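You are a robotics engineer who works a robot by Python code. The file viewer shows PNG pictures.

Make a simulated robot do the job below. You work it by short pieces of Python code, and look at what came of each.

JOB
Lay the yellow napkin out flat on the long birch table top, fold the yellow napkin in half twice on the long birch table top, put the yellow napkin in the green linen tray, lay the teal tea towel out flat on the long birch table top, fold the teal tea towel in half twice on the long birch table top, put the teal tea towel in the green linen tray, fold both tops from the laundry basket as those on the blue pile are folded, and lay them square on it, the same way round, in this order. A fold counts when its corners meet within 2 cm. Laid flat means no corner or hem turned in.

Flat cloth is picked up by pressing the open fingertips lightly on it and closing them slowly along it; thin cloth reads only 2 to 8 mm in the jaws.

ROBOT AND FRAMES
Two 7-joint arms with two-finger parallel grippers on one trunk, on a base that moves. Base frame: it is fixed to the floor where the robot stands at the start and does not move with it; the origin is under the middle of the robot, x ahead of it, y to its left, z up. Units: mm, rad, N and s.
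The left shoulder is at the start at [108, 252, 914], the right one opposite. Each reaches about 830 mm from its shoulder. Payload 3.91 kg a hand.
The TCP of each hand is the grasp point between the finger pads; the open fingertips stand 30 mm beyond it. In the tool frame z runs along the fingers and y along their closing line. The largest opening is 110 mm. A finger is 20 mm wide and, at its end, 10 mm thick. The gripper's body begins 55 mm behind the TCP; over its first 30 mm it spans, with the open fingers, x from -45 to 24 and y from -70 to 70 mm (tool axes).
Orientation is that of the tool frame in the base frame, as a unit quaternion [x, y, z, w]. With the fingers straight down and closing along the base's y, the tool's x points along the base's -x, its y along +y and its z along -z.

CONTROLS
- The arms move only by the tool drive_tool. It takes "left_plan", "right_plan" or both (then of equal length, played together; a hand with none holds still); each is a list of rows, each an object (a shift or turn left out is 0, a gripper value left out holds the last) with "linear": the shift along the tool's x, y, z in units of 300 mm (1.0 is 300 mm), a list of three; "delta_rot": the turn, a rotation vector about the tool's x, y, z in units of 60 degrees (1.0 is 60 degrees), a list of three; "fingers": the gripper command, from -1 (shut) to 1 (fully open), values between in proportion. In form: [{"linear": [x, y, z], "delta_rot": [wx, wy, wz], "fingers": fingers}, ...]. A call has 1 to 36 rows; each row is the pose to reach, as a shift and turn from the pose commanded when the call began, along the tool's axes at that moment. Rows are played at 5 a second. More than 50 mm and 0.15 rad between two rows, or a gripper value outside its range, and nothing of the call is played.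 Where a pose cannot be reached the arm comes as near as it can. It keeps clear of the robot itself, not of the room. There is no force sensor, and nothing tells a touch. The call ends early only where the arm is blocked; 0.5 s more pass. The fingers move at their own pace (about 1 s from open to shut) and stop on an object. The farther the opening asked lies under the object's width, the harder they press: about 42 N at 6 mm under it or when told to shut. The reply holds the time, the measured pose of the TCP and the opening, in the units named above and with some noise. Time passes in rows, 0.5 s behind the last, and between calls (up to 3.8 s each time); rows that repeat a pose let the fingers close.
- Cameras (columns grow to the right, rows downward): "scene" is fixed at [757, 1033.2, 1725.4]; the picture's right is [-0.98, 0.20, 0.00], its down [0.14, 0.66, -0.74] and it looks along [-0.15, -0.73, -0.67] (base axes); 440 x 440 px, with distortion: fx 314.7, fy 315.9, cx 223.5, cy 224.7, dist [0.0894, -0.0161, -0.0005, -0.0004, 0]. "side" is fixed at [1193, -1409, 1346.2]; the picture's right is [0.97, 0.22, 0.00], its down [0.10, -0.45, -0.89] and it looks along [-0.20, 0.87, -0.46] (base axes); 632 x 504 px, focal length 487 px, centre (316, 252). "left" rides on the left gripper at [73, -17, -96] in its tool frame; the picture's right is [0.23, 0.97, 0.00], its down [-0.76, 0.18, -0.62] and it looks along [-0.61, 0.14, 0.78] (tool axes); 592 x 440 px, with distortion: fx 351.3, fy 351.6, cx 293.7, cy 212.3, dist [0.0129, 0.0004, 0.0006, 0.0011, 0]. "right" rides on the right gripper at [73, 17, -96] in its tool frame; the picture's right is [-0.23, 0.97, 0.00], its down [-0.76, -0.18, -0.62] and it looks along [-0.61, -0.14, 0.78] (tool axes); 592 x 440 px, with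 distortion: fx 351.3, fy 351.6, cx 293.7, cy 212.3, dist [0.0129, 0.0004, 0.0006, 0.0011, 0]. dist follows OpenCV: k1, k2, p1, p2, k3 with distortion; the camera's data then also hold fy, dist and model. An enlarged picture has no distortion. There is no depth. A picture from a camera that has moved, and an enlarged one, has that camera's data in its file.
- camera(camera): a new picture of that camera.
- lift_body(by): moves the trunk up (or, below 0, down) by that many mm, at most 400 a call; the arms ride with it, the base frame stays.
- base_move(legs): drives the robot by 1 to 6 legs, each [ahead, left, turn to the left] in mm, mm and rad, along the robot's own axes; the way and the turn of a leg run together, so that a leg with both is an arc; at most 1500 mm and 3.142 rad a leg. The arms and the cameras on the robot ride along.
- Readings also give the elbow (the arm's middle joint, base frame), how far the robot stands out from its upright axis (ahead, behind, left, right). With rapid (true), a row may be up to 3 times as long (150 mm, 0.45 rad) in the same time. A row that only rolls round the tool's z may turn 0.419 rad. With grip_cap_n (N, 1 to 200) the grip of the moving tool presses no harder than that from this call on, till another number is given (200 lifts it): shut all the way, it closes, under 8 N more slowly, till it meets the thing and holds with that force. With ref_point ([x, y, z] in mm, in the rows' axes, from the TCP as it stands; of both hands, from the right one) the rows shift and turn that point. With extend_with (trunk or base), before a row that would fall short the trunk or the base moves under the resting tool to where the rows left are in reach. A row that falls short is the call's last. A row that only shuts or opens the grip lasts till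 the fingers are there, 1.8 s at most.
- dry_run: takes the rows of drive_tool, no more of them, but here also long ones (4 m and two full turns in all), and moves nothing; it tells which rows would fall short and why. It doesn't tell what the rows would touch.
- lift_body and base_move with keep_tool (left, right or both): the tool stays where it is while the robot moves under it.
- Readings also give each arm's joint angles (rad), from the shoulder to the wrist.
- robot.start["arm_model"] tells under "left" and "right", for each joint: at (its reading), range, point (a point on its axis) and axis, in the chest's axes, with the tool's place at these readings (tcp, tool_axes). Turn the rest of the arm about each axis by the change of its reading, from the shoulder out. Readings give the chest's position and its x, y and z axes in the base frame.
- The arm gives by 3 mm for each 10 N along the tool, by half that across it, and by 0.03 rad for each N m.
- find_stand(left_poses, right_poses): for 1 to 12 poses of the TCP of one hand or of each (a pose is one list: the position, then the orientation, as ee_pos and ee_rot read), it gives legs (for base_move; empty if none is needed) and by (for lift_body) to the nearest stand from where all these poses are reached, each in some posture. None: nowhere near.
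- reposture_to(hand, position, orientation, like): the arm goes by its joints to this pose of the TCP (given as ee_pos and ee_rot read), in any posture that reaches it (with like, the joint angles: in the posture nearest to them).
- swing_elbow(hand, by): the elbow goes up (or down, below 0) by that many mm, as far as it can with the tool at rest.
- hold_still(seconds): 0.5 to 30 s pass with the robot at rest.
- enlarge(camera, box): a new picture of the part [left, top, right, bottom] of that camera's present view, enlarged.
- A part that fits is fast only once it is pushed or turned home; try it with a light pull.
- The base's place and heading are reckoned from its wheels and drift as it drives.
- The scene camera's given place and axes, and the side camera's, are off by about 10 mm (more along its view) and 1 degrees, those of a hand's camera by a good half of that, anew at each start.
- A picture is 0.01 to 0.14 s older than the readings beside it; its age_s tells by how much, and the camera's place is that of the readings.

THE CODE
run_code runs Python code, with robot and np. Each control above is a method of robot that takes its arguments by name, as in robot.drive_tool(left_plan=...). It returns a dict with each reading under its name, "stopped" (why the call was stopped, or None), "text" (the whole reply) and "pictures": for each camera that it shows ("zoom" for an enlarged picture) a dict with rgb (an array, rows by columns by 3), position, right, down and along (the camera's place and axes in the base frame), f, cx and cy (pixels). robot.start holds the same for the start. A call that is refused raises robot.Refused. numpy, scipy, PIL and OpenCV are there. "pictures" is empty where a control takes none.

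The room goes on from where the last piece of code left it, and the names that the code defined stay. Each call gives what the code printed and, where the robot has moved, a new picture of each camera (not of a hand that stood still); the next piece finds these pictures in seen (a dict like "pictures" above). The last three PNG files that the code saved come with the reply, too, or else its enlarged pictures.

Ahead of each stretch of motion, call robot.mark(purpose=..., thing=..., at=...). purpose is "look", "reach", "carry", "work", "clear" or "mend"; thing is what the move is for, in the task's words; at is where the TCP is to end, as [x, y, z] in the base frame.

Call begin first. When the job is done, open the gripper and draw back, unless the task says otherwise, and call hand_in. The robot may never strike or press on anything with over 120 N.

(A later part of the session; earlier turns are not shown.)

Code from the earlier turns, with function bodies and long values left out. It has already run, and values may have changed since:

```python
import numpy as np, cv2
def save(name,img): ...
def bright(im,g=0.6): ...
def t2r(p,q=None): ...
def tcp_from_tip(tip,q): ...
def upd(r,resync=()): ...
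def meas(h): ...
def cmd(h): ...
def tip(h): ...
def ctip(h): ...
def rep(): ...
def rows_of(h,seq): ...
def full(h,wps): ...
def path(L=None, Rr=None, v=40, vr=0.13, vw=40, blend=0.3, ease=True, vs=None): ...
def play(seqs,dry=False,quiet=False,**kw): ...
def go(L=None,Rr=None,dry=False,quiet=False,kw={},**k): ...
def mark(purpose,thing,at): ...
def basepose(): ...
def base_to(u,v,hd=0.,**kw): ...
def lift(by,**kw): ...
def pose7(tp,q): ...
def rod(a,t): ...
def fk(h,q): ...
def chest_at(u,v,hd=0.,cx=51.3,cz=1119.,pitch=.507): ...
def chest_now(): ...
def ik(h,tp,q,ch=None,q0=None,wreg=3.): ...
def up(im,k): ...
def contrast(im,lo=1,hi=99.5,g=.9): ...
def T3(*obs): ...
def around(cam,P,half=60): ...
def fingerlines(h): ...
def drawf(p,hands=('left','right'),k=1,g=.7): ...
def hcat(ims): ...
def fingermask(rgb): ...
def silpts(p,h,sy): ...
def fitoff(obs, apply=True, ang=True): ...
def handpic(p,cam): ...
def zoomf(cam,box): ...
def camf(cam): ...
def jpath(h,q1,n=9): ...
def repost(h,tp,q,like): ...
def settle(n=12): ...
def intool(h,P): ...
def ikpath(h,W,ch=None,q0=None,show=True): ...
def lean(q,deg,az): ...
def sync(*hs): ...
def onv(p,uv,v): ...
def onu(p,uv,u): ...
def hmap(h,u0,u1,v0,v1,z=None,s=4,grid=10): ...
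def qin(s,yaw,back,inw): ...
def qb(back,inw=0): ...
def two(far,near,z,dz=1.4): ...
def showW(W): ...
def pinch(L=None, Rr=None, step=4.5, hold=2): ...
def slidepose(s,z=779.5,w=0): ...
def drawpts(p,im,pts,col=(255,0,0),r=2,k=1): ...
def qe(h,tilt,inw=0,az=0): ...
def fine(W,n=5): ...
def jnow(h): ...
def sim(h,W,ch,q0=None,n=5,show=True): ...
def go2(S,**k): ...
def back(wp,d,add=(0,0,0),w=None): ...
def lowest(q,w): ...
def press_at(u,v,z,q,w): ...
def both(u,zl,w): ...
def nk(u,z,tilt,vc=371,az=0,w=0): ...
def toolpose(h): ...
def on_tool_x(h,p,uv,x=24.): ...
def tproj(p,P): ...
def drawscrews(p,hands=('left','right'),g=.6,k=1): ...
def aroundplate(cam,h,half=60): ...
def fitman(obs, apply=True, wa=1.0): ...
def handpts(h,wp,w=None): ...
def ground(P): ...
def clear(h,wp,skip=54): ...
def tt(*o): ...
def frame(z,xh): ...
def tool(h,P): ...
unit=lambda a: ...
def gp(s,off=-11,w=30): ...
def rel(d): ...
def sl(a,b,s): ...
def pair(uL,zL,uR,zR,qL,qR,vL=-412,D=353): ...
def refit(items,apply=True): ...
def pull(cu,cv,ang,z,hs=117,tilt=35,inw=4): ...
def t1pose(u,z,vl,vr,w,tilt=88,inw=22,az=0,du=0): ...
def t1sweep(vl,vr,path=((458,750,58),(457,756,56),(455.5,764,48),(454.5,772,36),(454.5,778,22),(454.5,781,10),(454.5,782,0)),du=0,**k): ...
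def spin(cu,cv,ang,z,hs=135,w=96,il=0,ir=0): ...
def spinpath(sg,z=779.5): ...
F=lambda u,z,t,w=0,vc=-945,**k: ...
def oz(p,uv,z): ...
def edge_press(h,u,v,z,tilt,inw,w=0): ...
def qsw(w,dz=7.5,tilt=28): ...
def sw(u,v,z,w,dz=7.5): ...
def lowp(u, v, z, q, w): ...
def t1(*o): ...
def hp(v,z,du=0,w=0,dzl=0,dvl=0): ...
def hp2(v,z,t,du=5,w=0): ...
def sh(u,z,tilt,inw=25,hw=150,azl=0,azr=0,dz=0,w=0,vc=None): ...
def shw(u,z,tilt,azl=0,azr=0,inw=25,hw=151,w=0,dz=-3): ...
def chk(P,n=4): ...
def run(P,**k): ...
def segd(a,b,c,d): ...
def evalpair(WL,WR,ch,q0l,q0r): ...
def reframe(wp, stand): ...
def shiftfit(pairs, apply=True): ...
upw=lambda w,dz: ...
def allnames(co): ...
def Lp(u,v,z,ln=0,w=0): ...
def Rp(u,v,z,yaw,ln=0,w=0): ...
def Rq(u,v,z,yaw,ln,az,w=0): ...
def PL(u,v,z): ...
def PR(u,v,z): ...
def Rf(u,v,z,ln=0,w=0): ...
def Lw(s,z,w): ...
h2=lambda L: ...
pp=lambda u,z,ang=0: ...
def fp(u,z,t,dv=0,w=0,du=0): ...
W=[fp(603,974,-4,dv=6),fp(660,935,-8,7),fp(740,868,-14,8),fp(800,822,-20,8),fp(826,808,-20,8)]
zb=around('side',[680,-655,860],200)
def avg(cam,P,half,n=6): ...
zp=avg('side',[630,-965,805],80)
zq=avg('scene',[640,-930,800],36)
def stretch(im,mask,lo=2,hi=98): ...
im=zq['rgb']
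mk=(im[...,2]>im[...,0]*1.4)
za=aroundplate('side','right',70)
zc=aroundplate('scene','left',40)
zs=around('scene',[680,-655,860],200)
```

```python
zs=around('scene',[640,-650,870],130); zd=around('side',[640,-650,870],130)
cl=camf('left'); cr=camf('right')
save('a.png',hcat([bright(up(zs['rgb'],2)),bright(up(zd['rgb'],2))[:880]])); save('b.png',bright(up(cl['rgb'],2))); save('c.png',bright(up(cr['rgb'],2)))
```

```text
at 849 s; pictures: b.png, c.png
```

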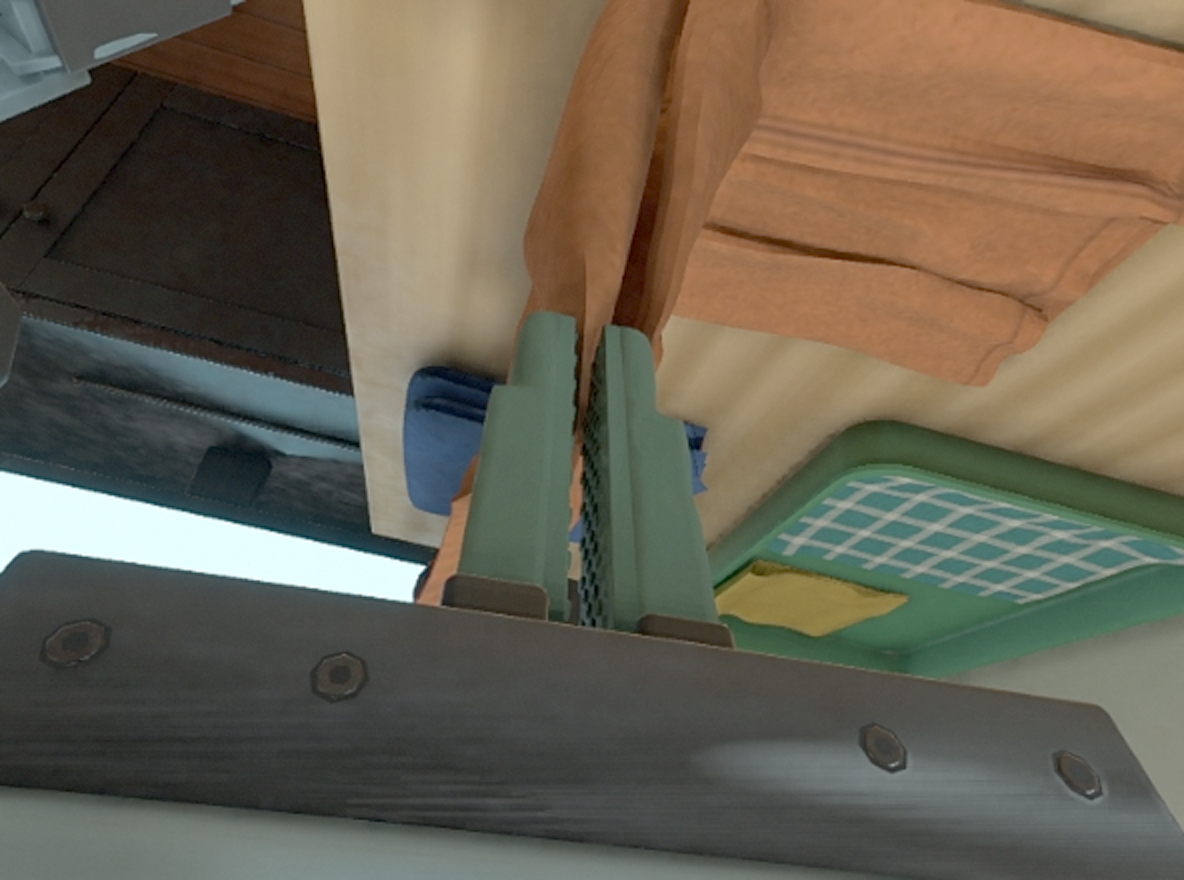

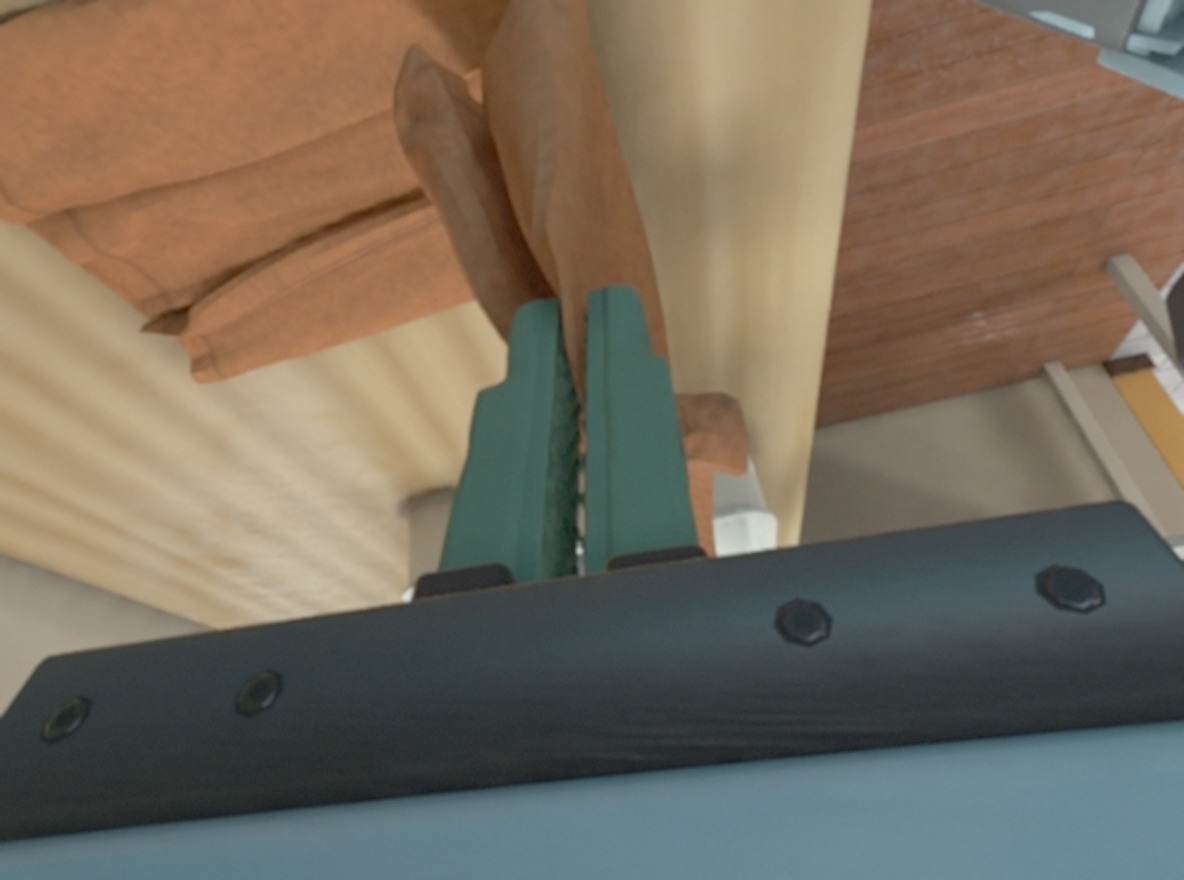

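```python
save('d.png',bright(up(zs['rgb'],2))); save('e.png',bright(up(zd['rgb'],2)))
```

```text
at 849 s; pictures: d.png, e.png
```

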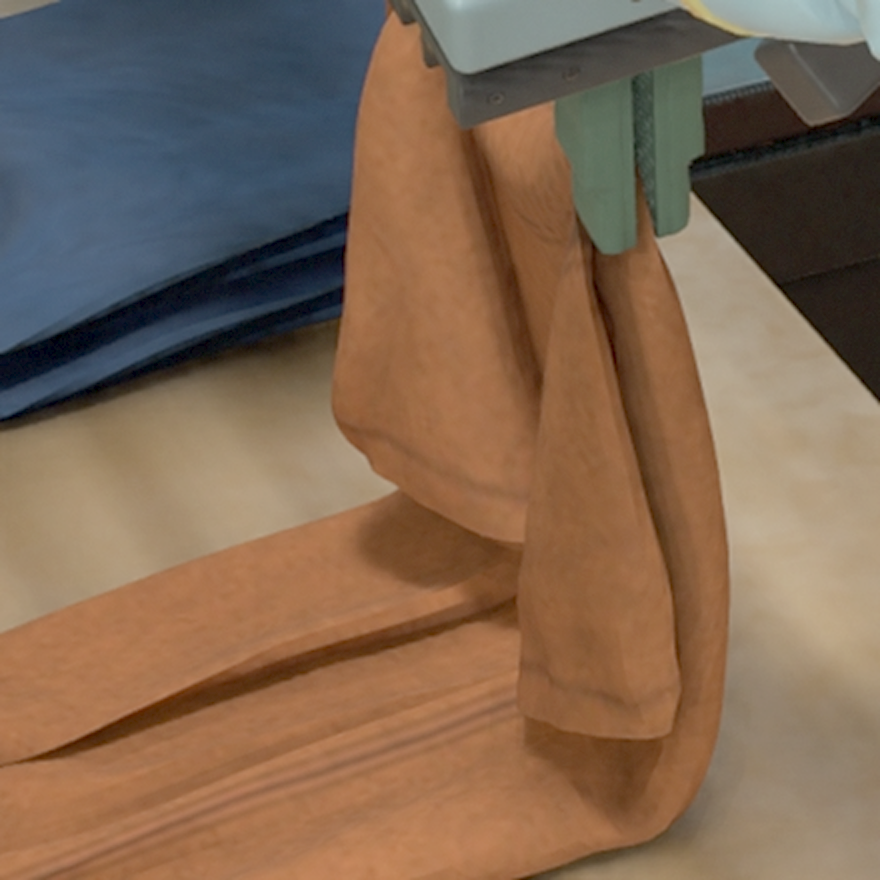

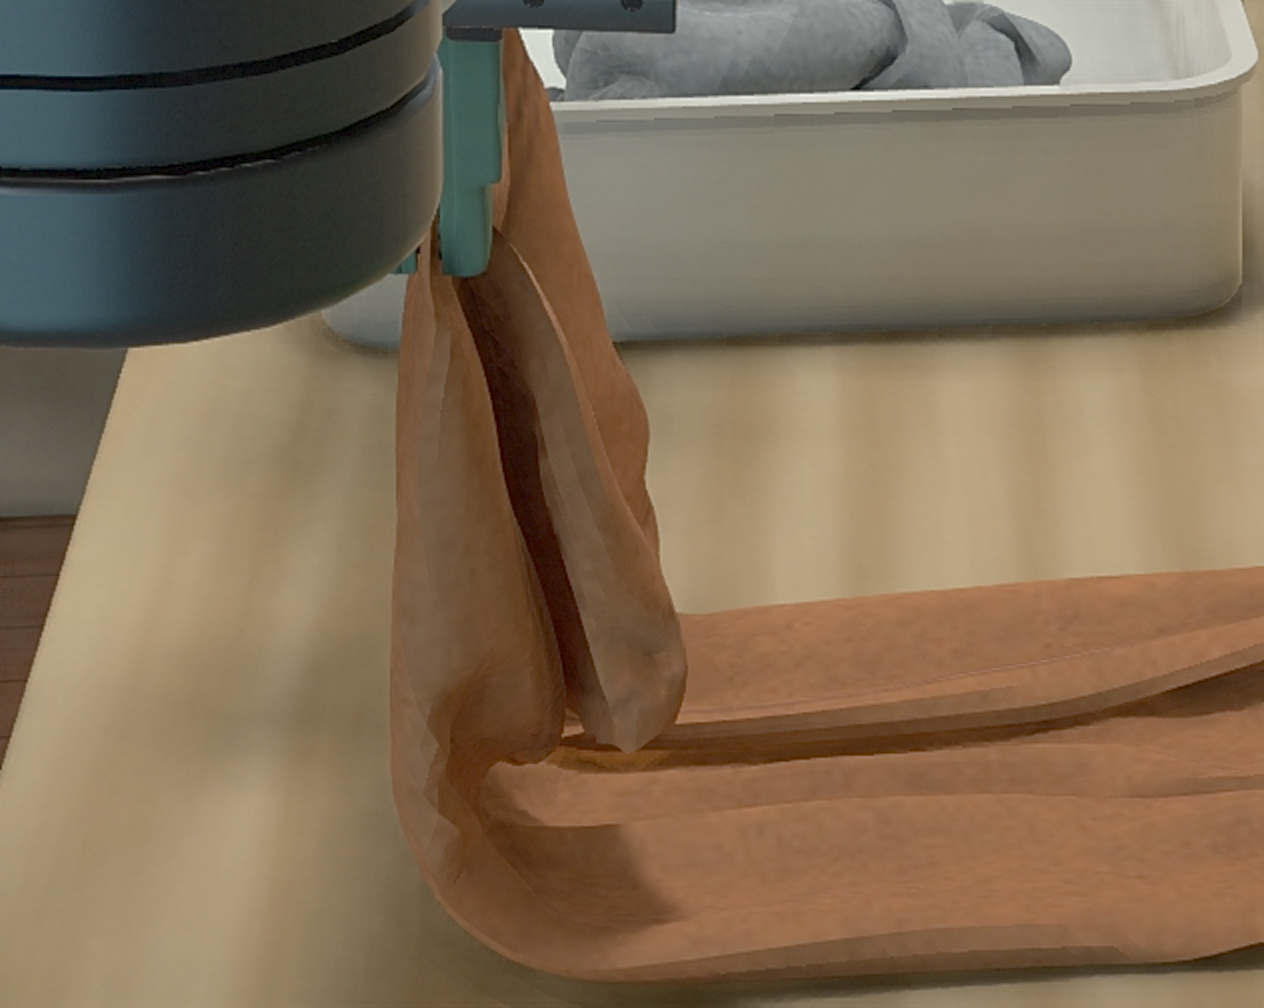

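```python
mark('work','orange top',[824,-646,812])
P=[fp(650,968,-7,7),fp(697,942,-10,7),fp(745,893,-14,8),fp(790,843,-18,8),fp(808,826,-20,8)]
run(P,v=24,vr=0.1)
zs=around('scene',[750,-650,810],170); zd=around('side',[750,-650,810],150)
cl=camf('left'); cr=camf('right')
save('a.png',bright(up(zs['rgb'],2))); save('b.png',bright(up(zd['rgb'],2))); save('c.png',hcat([bright(cl['rgb']),bright(cr['rgb'])]))
```

```text
dry 13 rows: every row is in reach
l tip [ 808.2 -563.6  827.1] err [ 0.1 -0.2  1.2] 0.006 w 4.5 j [ 1.66  0.38 -1.69  1.1   1.98 -1.29 -0.91] el [ 647. -304. 1111.]
r tip [ 805.1 -728.3  824.9] err [ 0.3  0.6 -1.1] 0.007 w 4.1 j [ 1.59  0.38 -1.55  1.12  1.87 -1.34 -0.86] el [ 644. -998. 1094.]
at 853 s; pictures: scene, right, left, side, a.png, b.png, c.png
```

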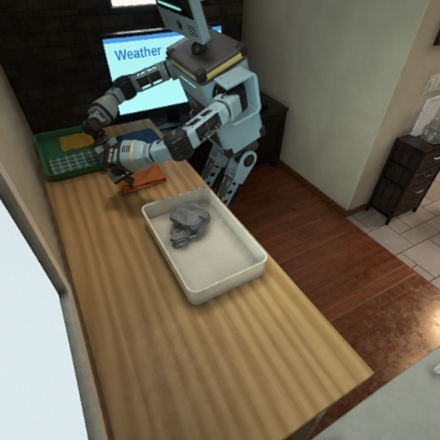

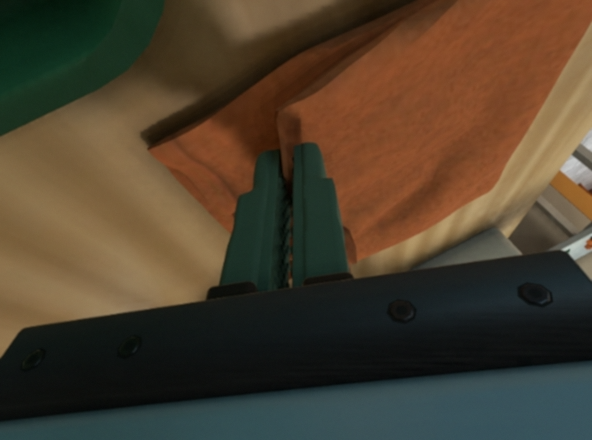

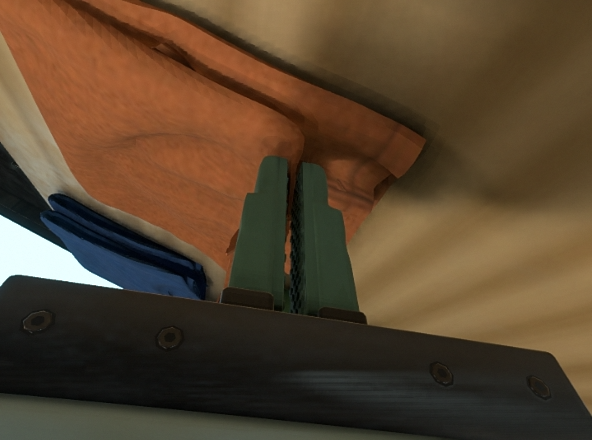

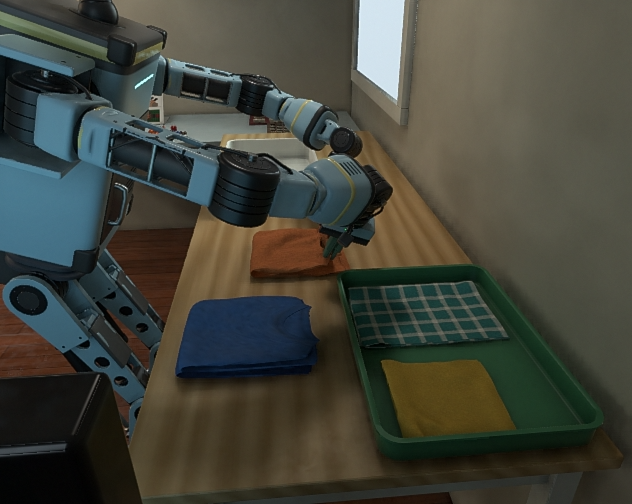

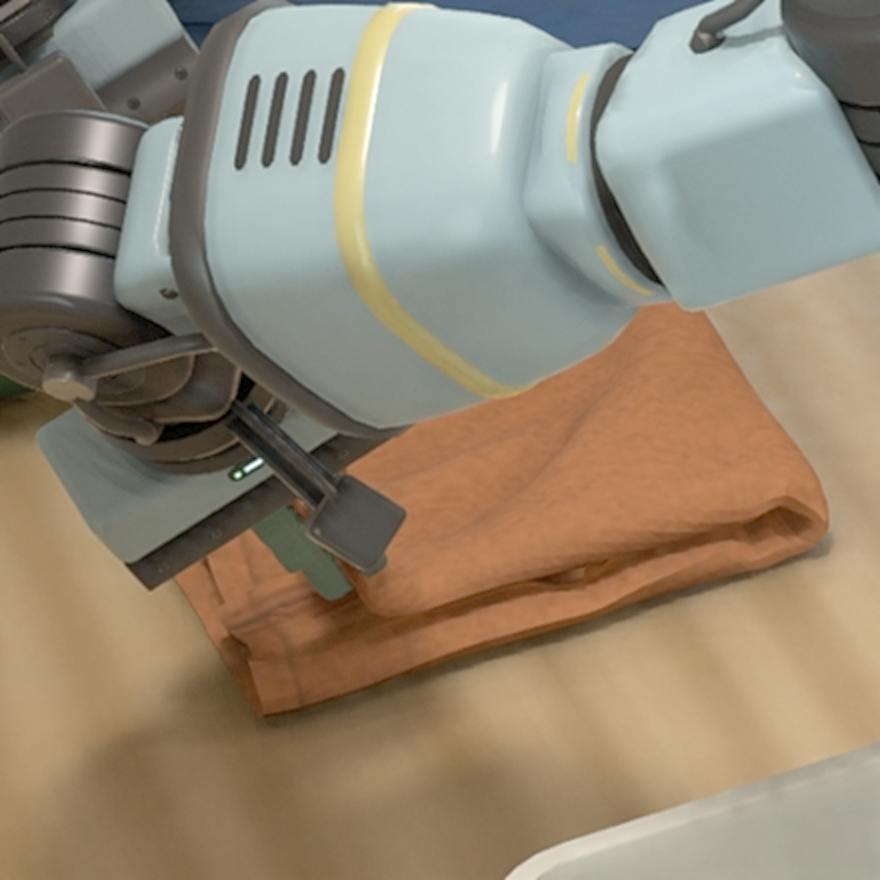

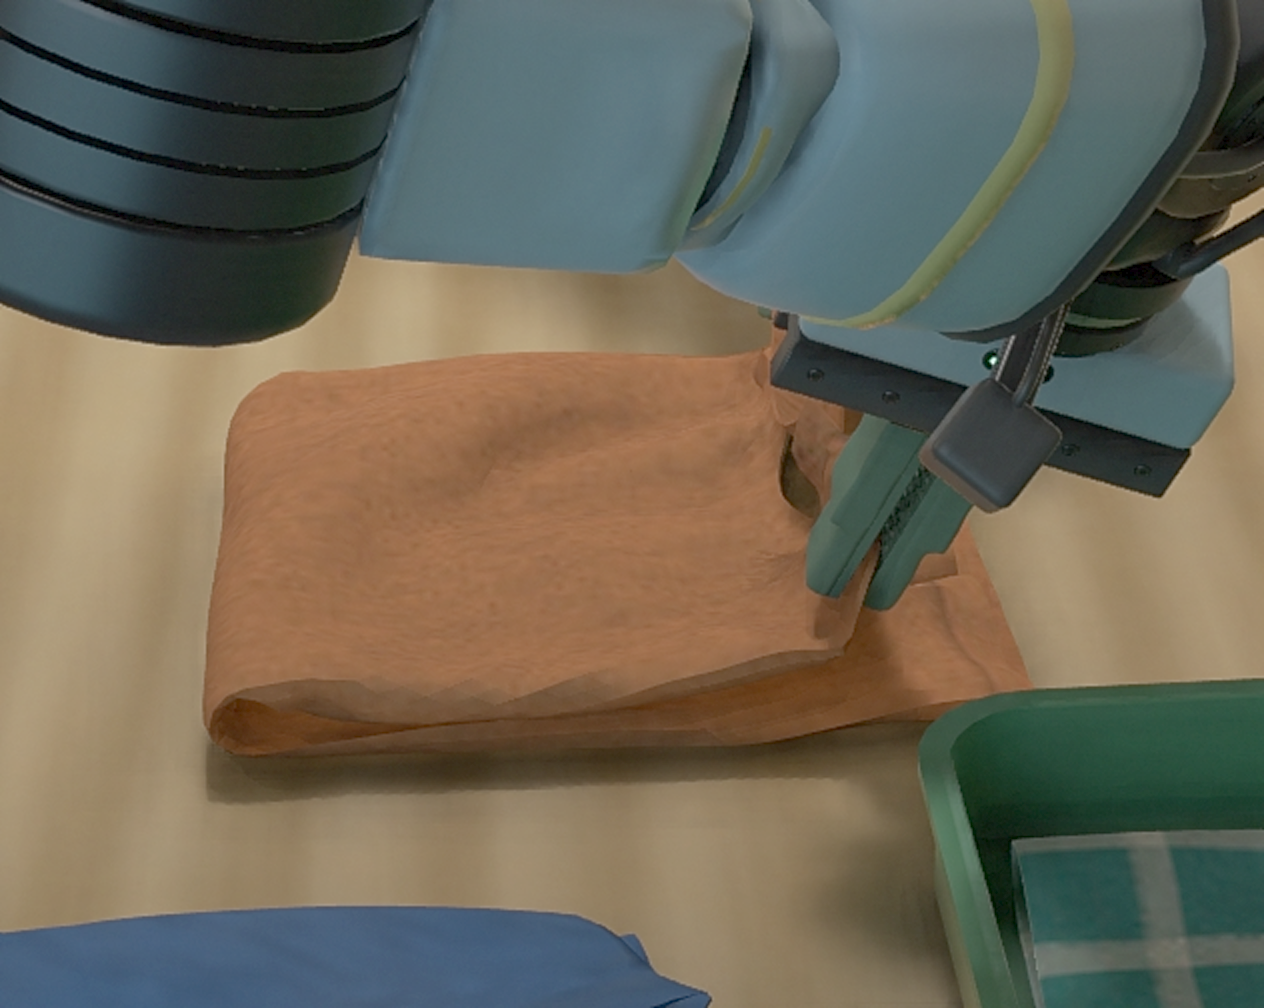

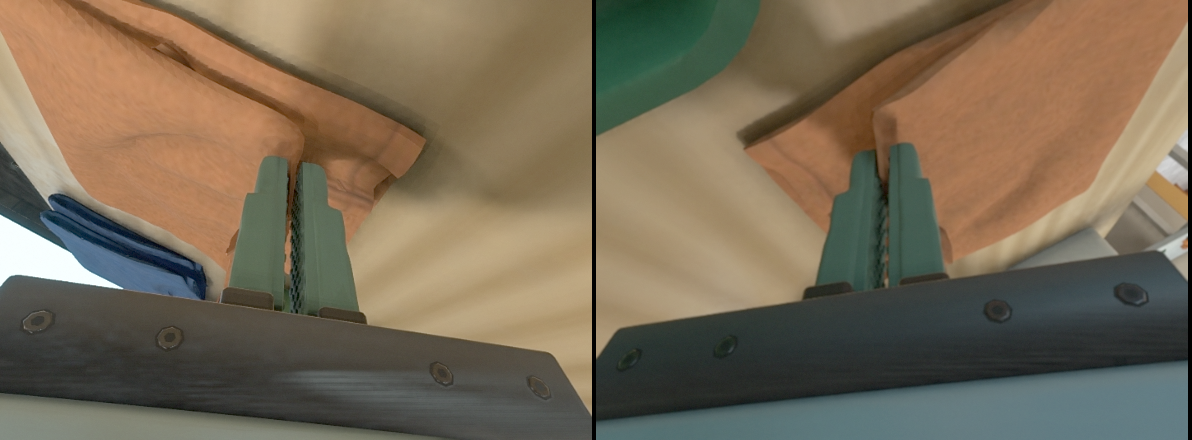

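```python
print('hem L',oz(zs,(265/2,713/2),785), tt((zs,265,712),(cl,424*2,143*2)))
print('hem R',tt((zd,1030,685),(cr,148*2,149*2)))
print('nose R',onv(zd,(204/2,715/2),-748),'nose L',onv(zs,(828/2,520/2),-556))
print('bend R',tt((zd,845,652),(cr,281*2,108*2)))
print('bend L',tt((zs,375,612),(cl,303*2,135*2)))
print('upper L side',oz(zs,(500/2,588/2),803),oz(zs,(700/2,538/2),800),'lower L',oz(zs,(500/2,652/2),784),oz(zs,(700/2,588/2),784))
print('upper R side',oz(zd,(700/2,688/2),800),oz(zd,(450/2,722/2),797),'lower R',oz(zd,(700/2,745/2),784),oz(zd,(450/2,748/2),784))
```

```text
hem L [ 852.4 -548.7  785. ] (array([ 853.8, -542.4,  790.9]), array([0.7, 0.7]))
hem R (array([ 853.7, -747.3,  797.1]), array([0.9, 0.9]))
nose R [ 625.5 -748.   800.8] nose L [ 630.9 -556.   790. ]
bend R (array([ 799.7, -754.9,  816.5]), array([2.2, 2.2]))
bend L (array([ 807.6, -543.4,  817.7]), array([0.5, 0.5]))
upper L side [ 758.5 -555.9  803. ] [ 681.6 -554.4  800. ] lower L [ 765.8 -544.2  784. ] [ 687.  -546.4  784. ]
upper R side [ 762.3 -745.   800. ] [ 692.6 -751.9  797. ] lower R [ 761.9 -748.9  784. ] [ 692.4 -743.8  784. ]
at 853 s; pictures: none, as the robot has not moved
```

```python
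P=[fp(816,816,-20,9),fp(821,809,-20,9.5)]
run(P,v=10)
mark('clear','orange top',[850,-645,850])
P=[fp(827,811,-16,9.5,w=16),fp(842,813,-10,9.5,w=20),fp(856,822,-6,9.5,w=20),fp(858,850,0,9.5,w=20)]
print(chk(P))
run(P,v=12,vw=9)
zs=around('scene',[780,-650,810],170); zd=around('side',[780,-650,810],150)
cl=camf('left'); cr=camf('right')
save('a.png',bright(up(zs['rgb'],2))); save('b.png',bright(up(zd['rgb'],2))); save('c.png',hcat([bright(cl['rgb']),bright(cr['rgb'])]))
```

```text
dry 4 rows: every row is in reach
l tip [ 822.6 -563.6  810.7] err [ 1.5 -1.7  1.8] 0.003 w 4.5 j [ 1.63  0.32 -1.68  0.97  1.98 -1.31 -0.98] el [ 645. -322. 1100.]
r tip [ 817.6 -727.1  808.1] err [-0.3  0.3 -0.9] 0.007 w 4.1 j [ 1.57  0.32 -1.55  0.98  1.86 -1.35 -0.94] el [ 646. -975. 1083.]
[('left', 19.8, (39.8, array([ 852., -543.,  820.]))), ('right', 19.7, (39.7, array([ 849., -746.,  820.])))]
dry 8 rows: every row is in reach
l tip [ 858.9 -562.5  850.3] err [ 0.9 -0.6  0.4] 0.005 w 20.4 j [ 1.74  0.46 -1.72  1.29  1.76 -1.04 -0.84] el [ 641. -278. 1137.]
r tip [ 852.7 -726.8  847.9] err [-2.1  0.7 -2.1] 0.007 w 20.3 j [ 1.66  0.46 -1.59  1.31  1.66 -1.1  -0.78] el [  640. -1025.  1114.]
at 857 s; pictures: scene, right, left, side, a.png, b.png, c.png
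```

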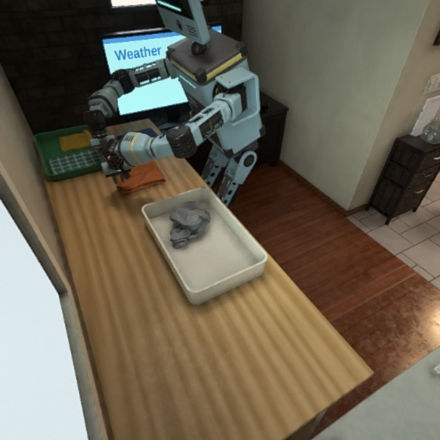

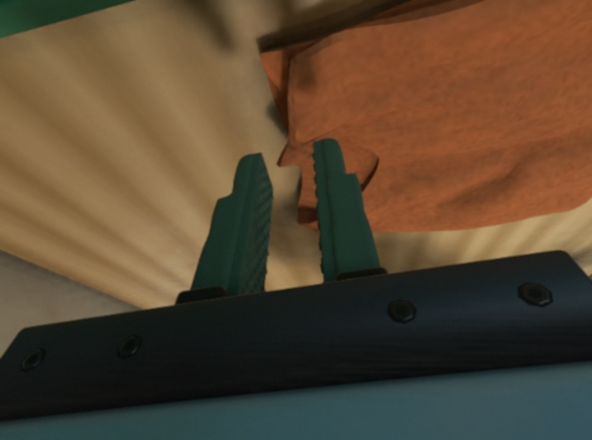

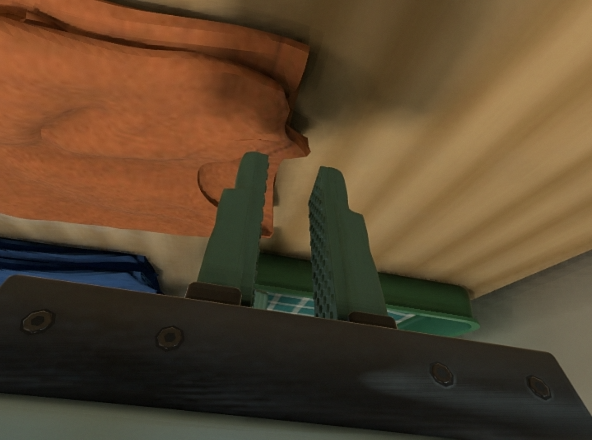

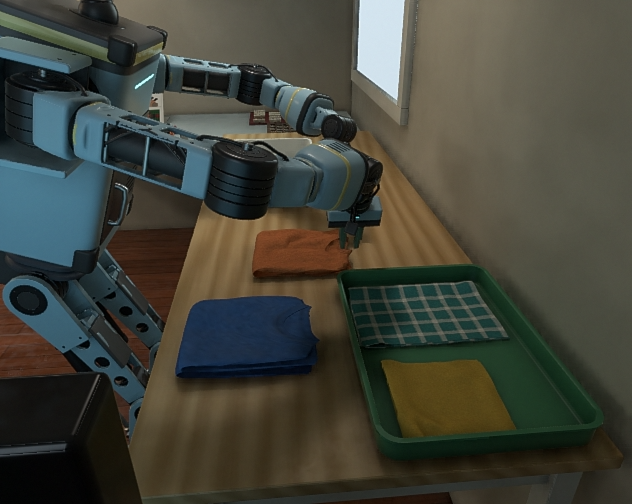

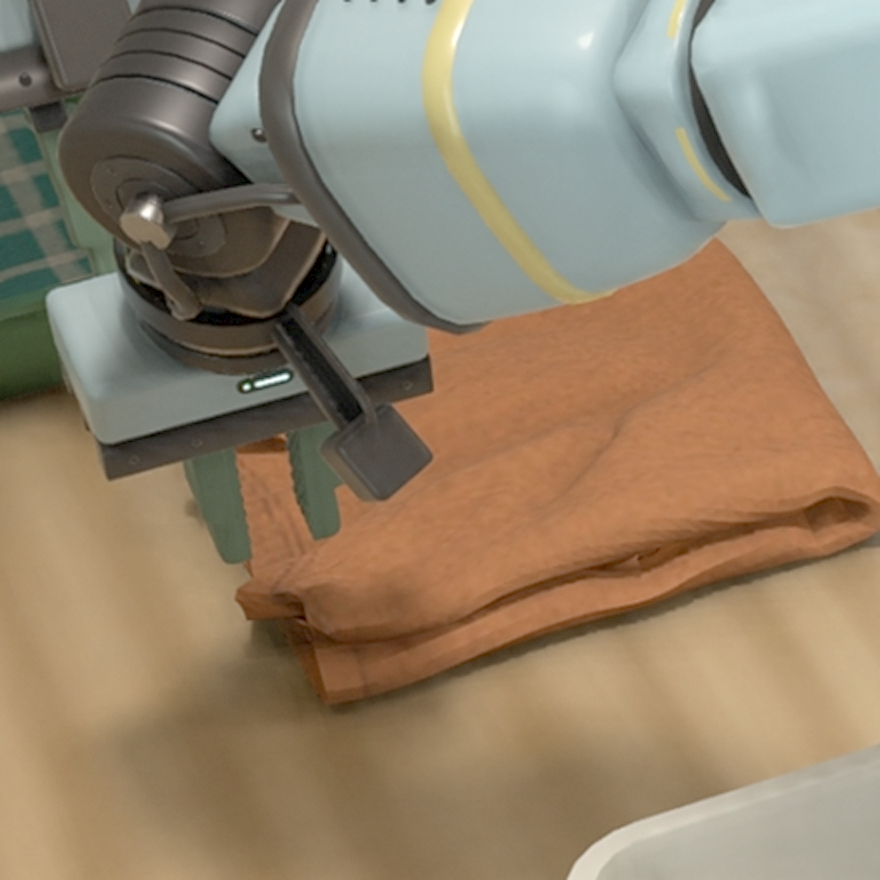

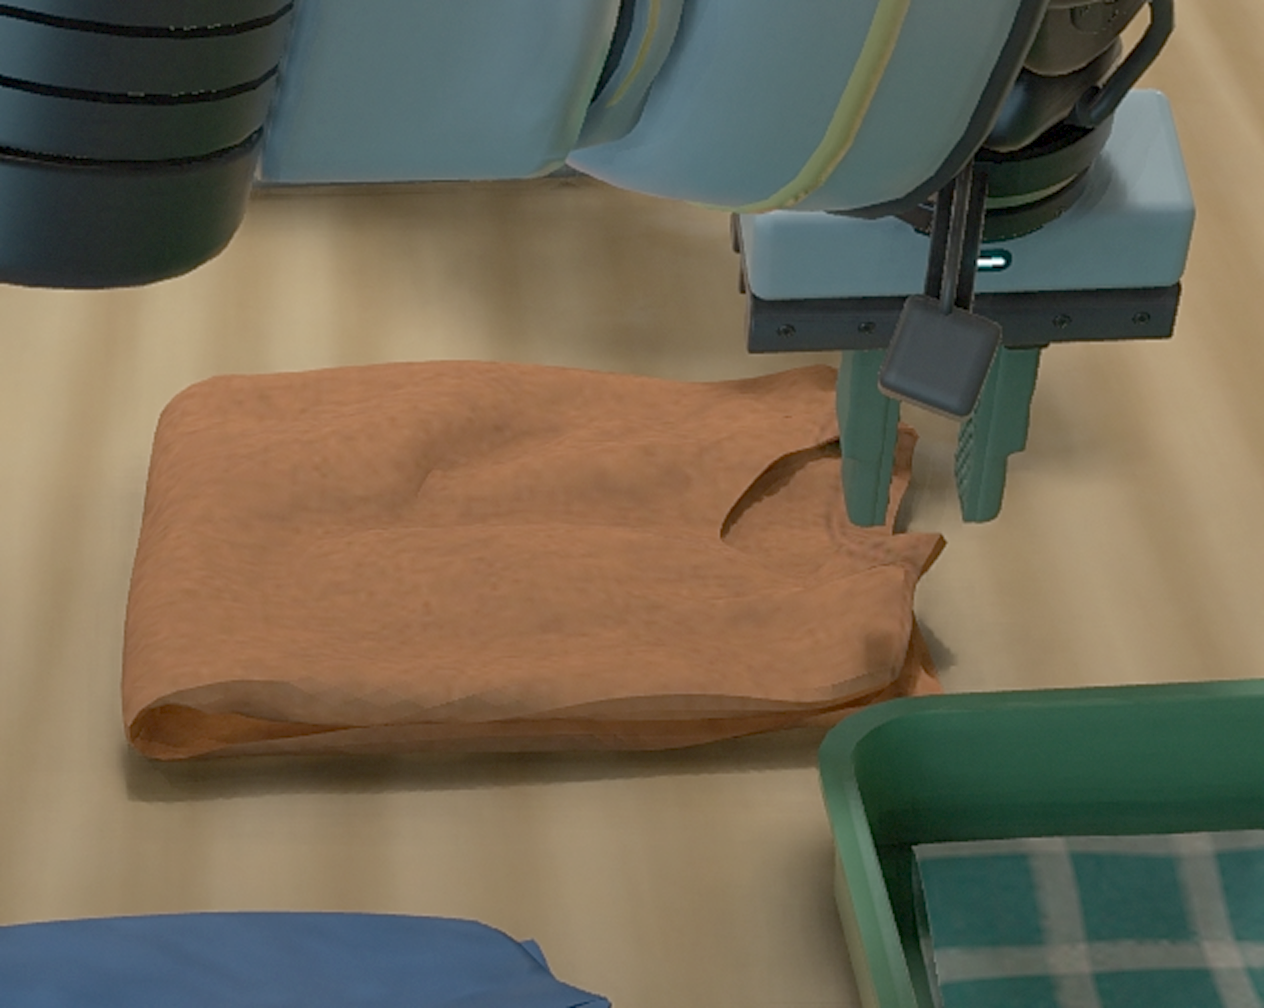

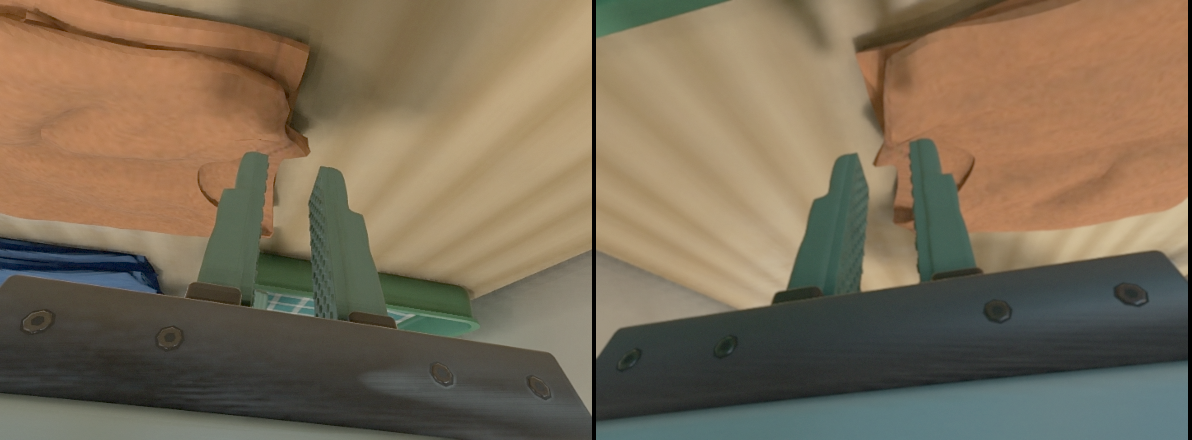

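```python
vl,vr_=-578,-718
def tp(u,z,t,w,inw=8,dv=0):
    return ((np.array([u,vl+dv,z]),qe('left',t,inw),w),(np.array([u,vr_+dv,z]),qe('right',t,inw),w))
mark('reach','orange top',[648,-648,840])
P=[tp(800,868,5,26,inw=18),tp(700,866,12,36,inw=10),tp(650,845,14,40)]
print(chk(P))
run(P,v=36)
zs=around('scene',[750,-650,800],170); zd=around('side',[750,-650,800],150)
cl=camf('left'); cr=camf('right')
save('a.png',bright(up(zs['rgb'],2))); save('b.png',bright(up(zd['rgb'],2))); save('c.png',hcat([bright(cl['rgb']),bright(cr['rgb'])]))
```

```text
[('left', 56.1, (78.7, array([ 609., -565.,  859.]))), ('right', 56.1, (78.7, array([ 609., -731.,  859.])))]
dry 8 rows: every row is in reach
l tip [ 652.5 -577.4  844.9] err [ 2.5  0.7 -0.1] 0.004 w 40.4 j [ 1.84  0.52 -1.99  2.24  0.92 -1.19  0.3 ] el [ 636. -258. 1159.]
r tip [ 649.2 -717.9  845.5] err [-0.7  0.1  0.5] 0.004 w 39.0 j [ 1.68  0.54 -1.83  2.24  0.89 -1.32  0.24] el [  629. -1052.  1114.]
at 859 s; pictures: scene, right, left, side, a.png, b.png, c.png
```

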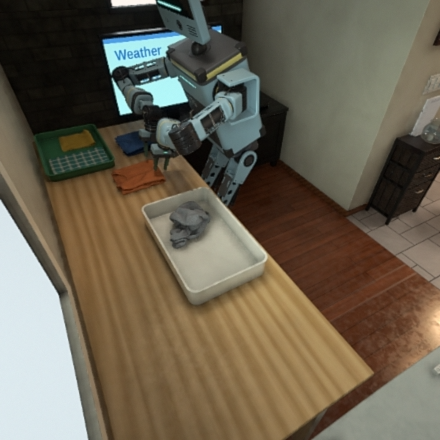

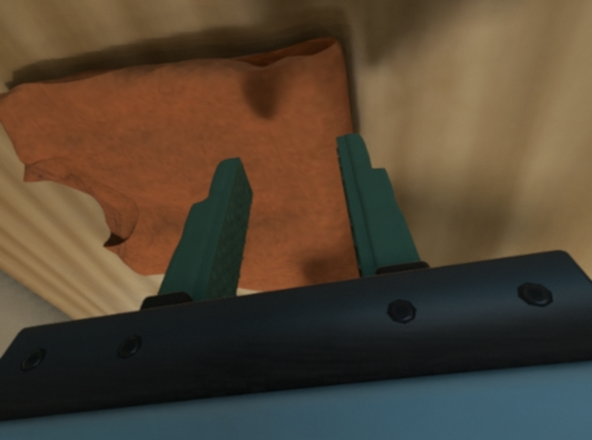

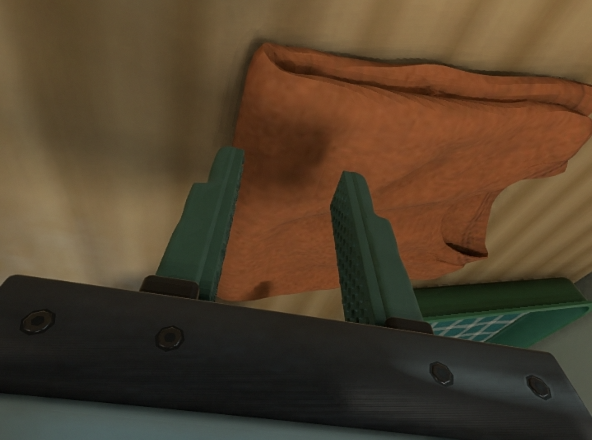

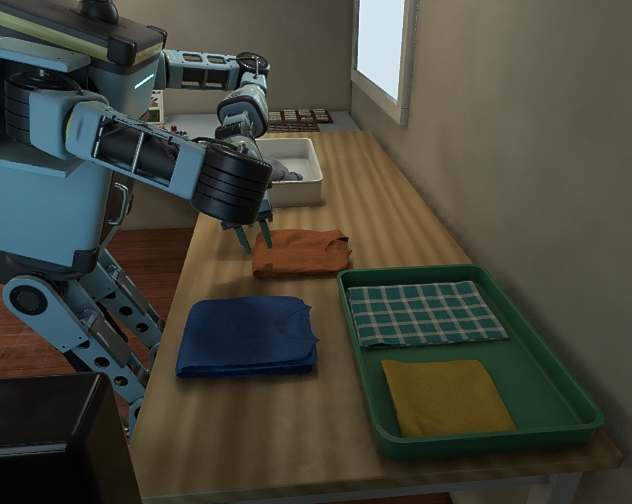

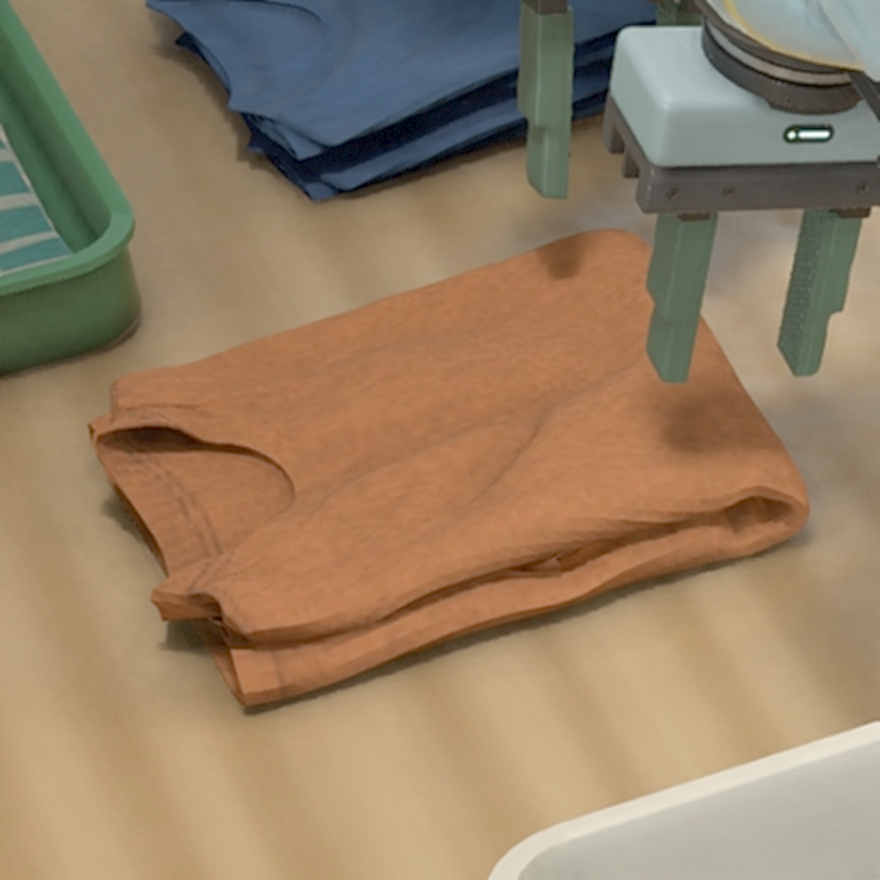

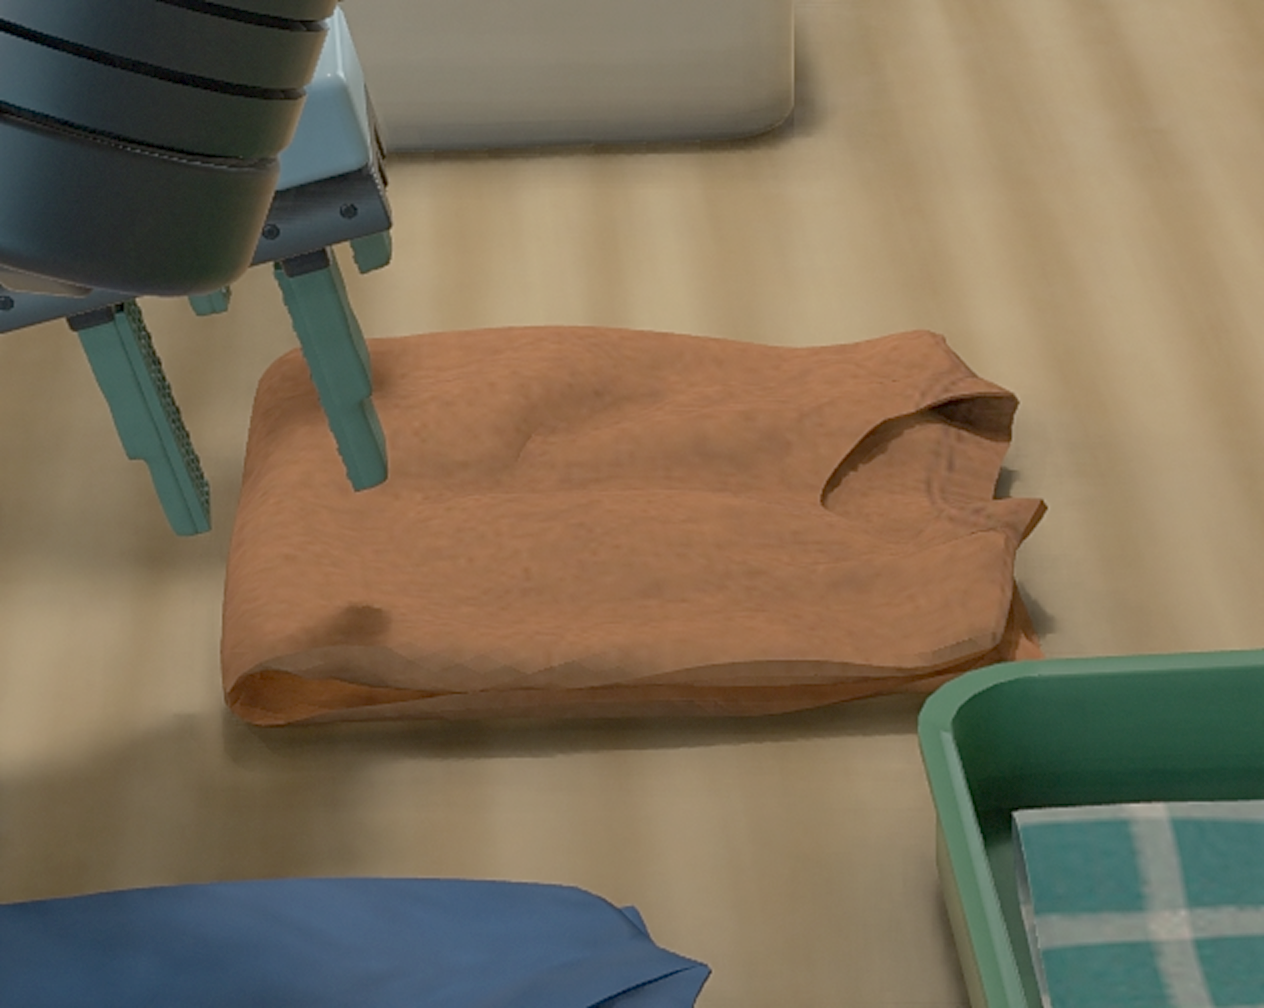

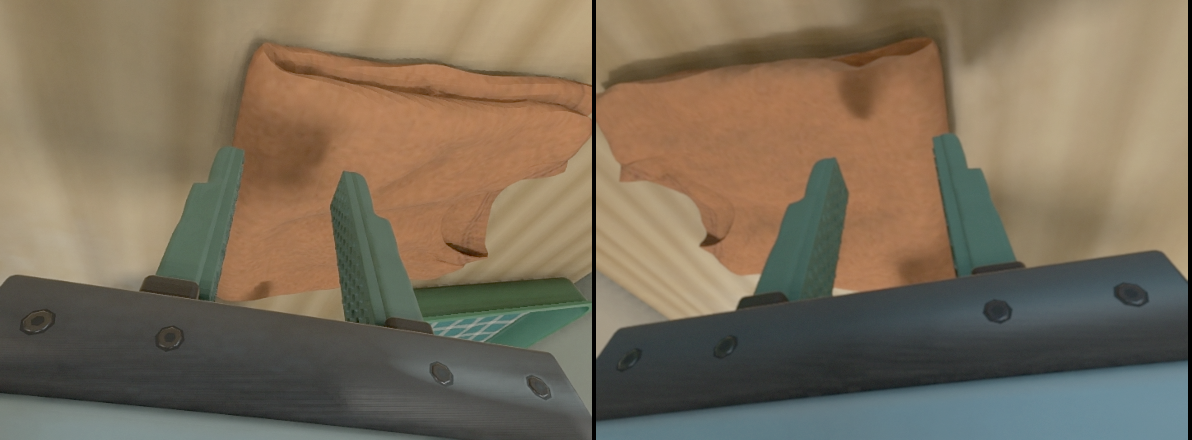

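```python
print('collarR',tt((zs,92,428),(zd,1046,503)),'collarL',tt((zs,153,600),(zd,1017,402)))
print('shR',tt((zs,113,385),(zd,1000,645)),'shL',tt((zs,222,605),(zd,942,336)))
print('hemL',oz(zs,(246/2,706/2),786))
print('noseL cam',[oz(cl,p,793) for p in ((252,62),(238,115))],'noseR cam',[oz(cr,p,793) for p in ((343,55),(351,115))])
print('tube R top',onv(zd,(300/2,648/2),-745),'bottom',onv(zd,(262/2,724/2),-745), 'nose',onv(zd,(222/2,680/2),-742))
zp=avg('side',[620,-965,800],125,3); zq=avg('scene',[620,-960,800],150,3)
zp['rgb']=zp['rgb'].astype(np.uint8); zq['rgb']=zq['rgb'].astype(np.uint8)
save('a.png',bright(up(zp['rgb'],2),0.5)); save('b.png',bright(up(zq['rgb'],2),0.5))
```

```text
collarR (array([ 866.4, -694.1,  817.3]), array([0.4, 0.4])) collarL (array([ 873.5, -597.4,  802.6]), array([0.2, 0.2]))
shR (array([ 847. , -745.9,  800.4]), array([0.9, 0.9])) shL (array([ 854.1, -568. ,  812.6]), array([0.2, 0.2]))
hemL [ 858.7 -542.1  786. ]
noseL cam [array([ 640.3, -551.2,  793. ]), array([ 636.9, -579.7,  793. ])] noseR cam [array([ 629.4, -740.6,  793. ]), array([ 629.1, -709.4,  793. ])]
tube R top [ 652.6 -745.   809.5] bottom [ 640.9 -745.   786.1] nose [ 630.6 -742.   798.9]
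at 859 s; pictures: a.png, b.png
```

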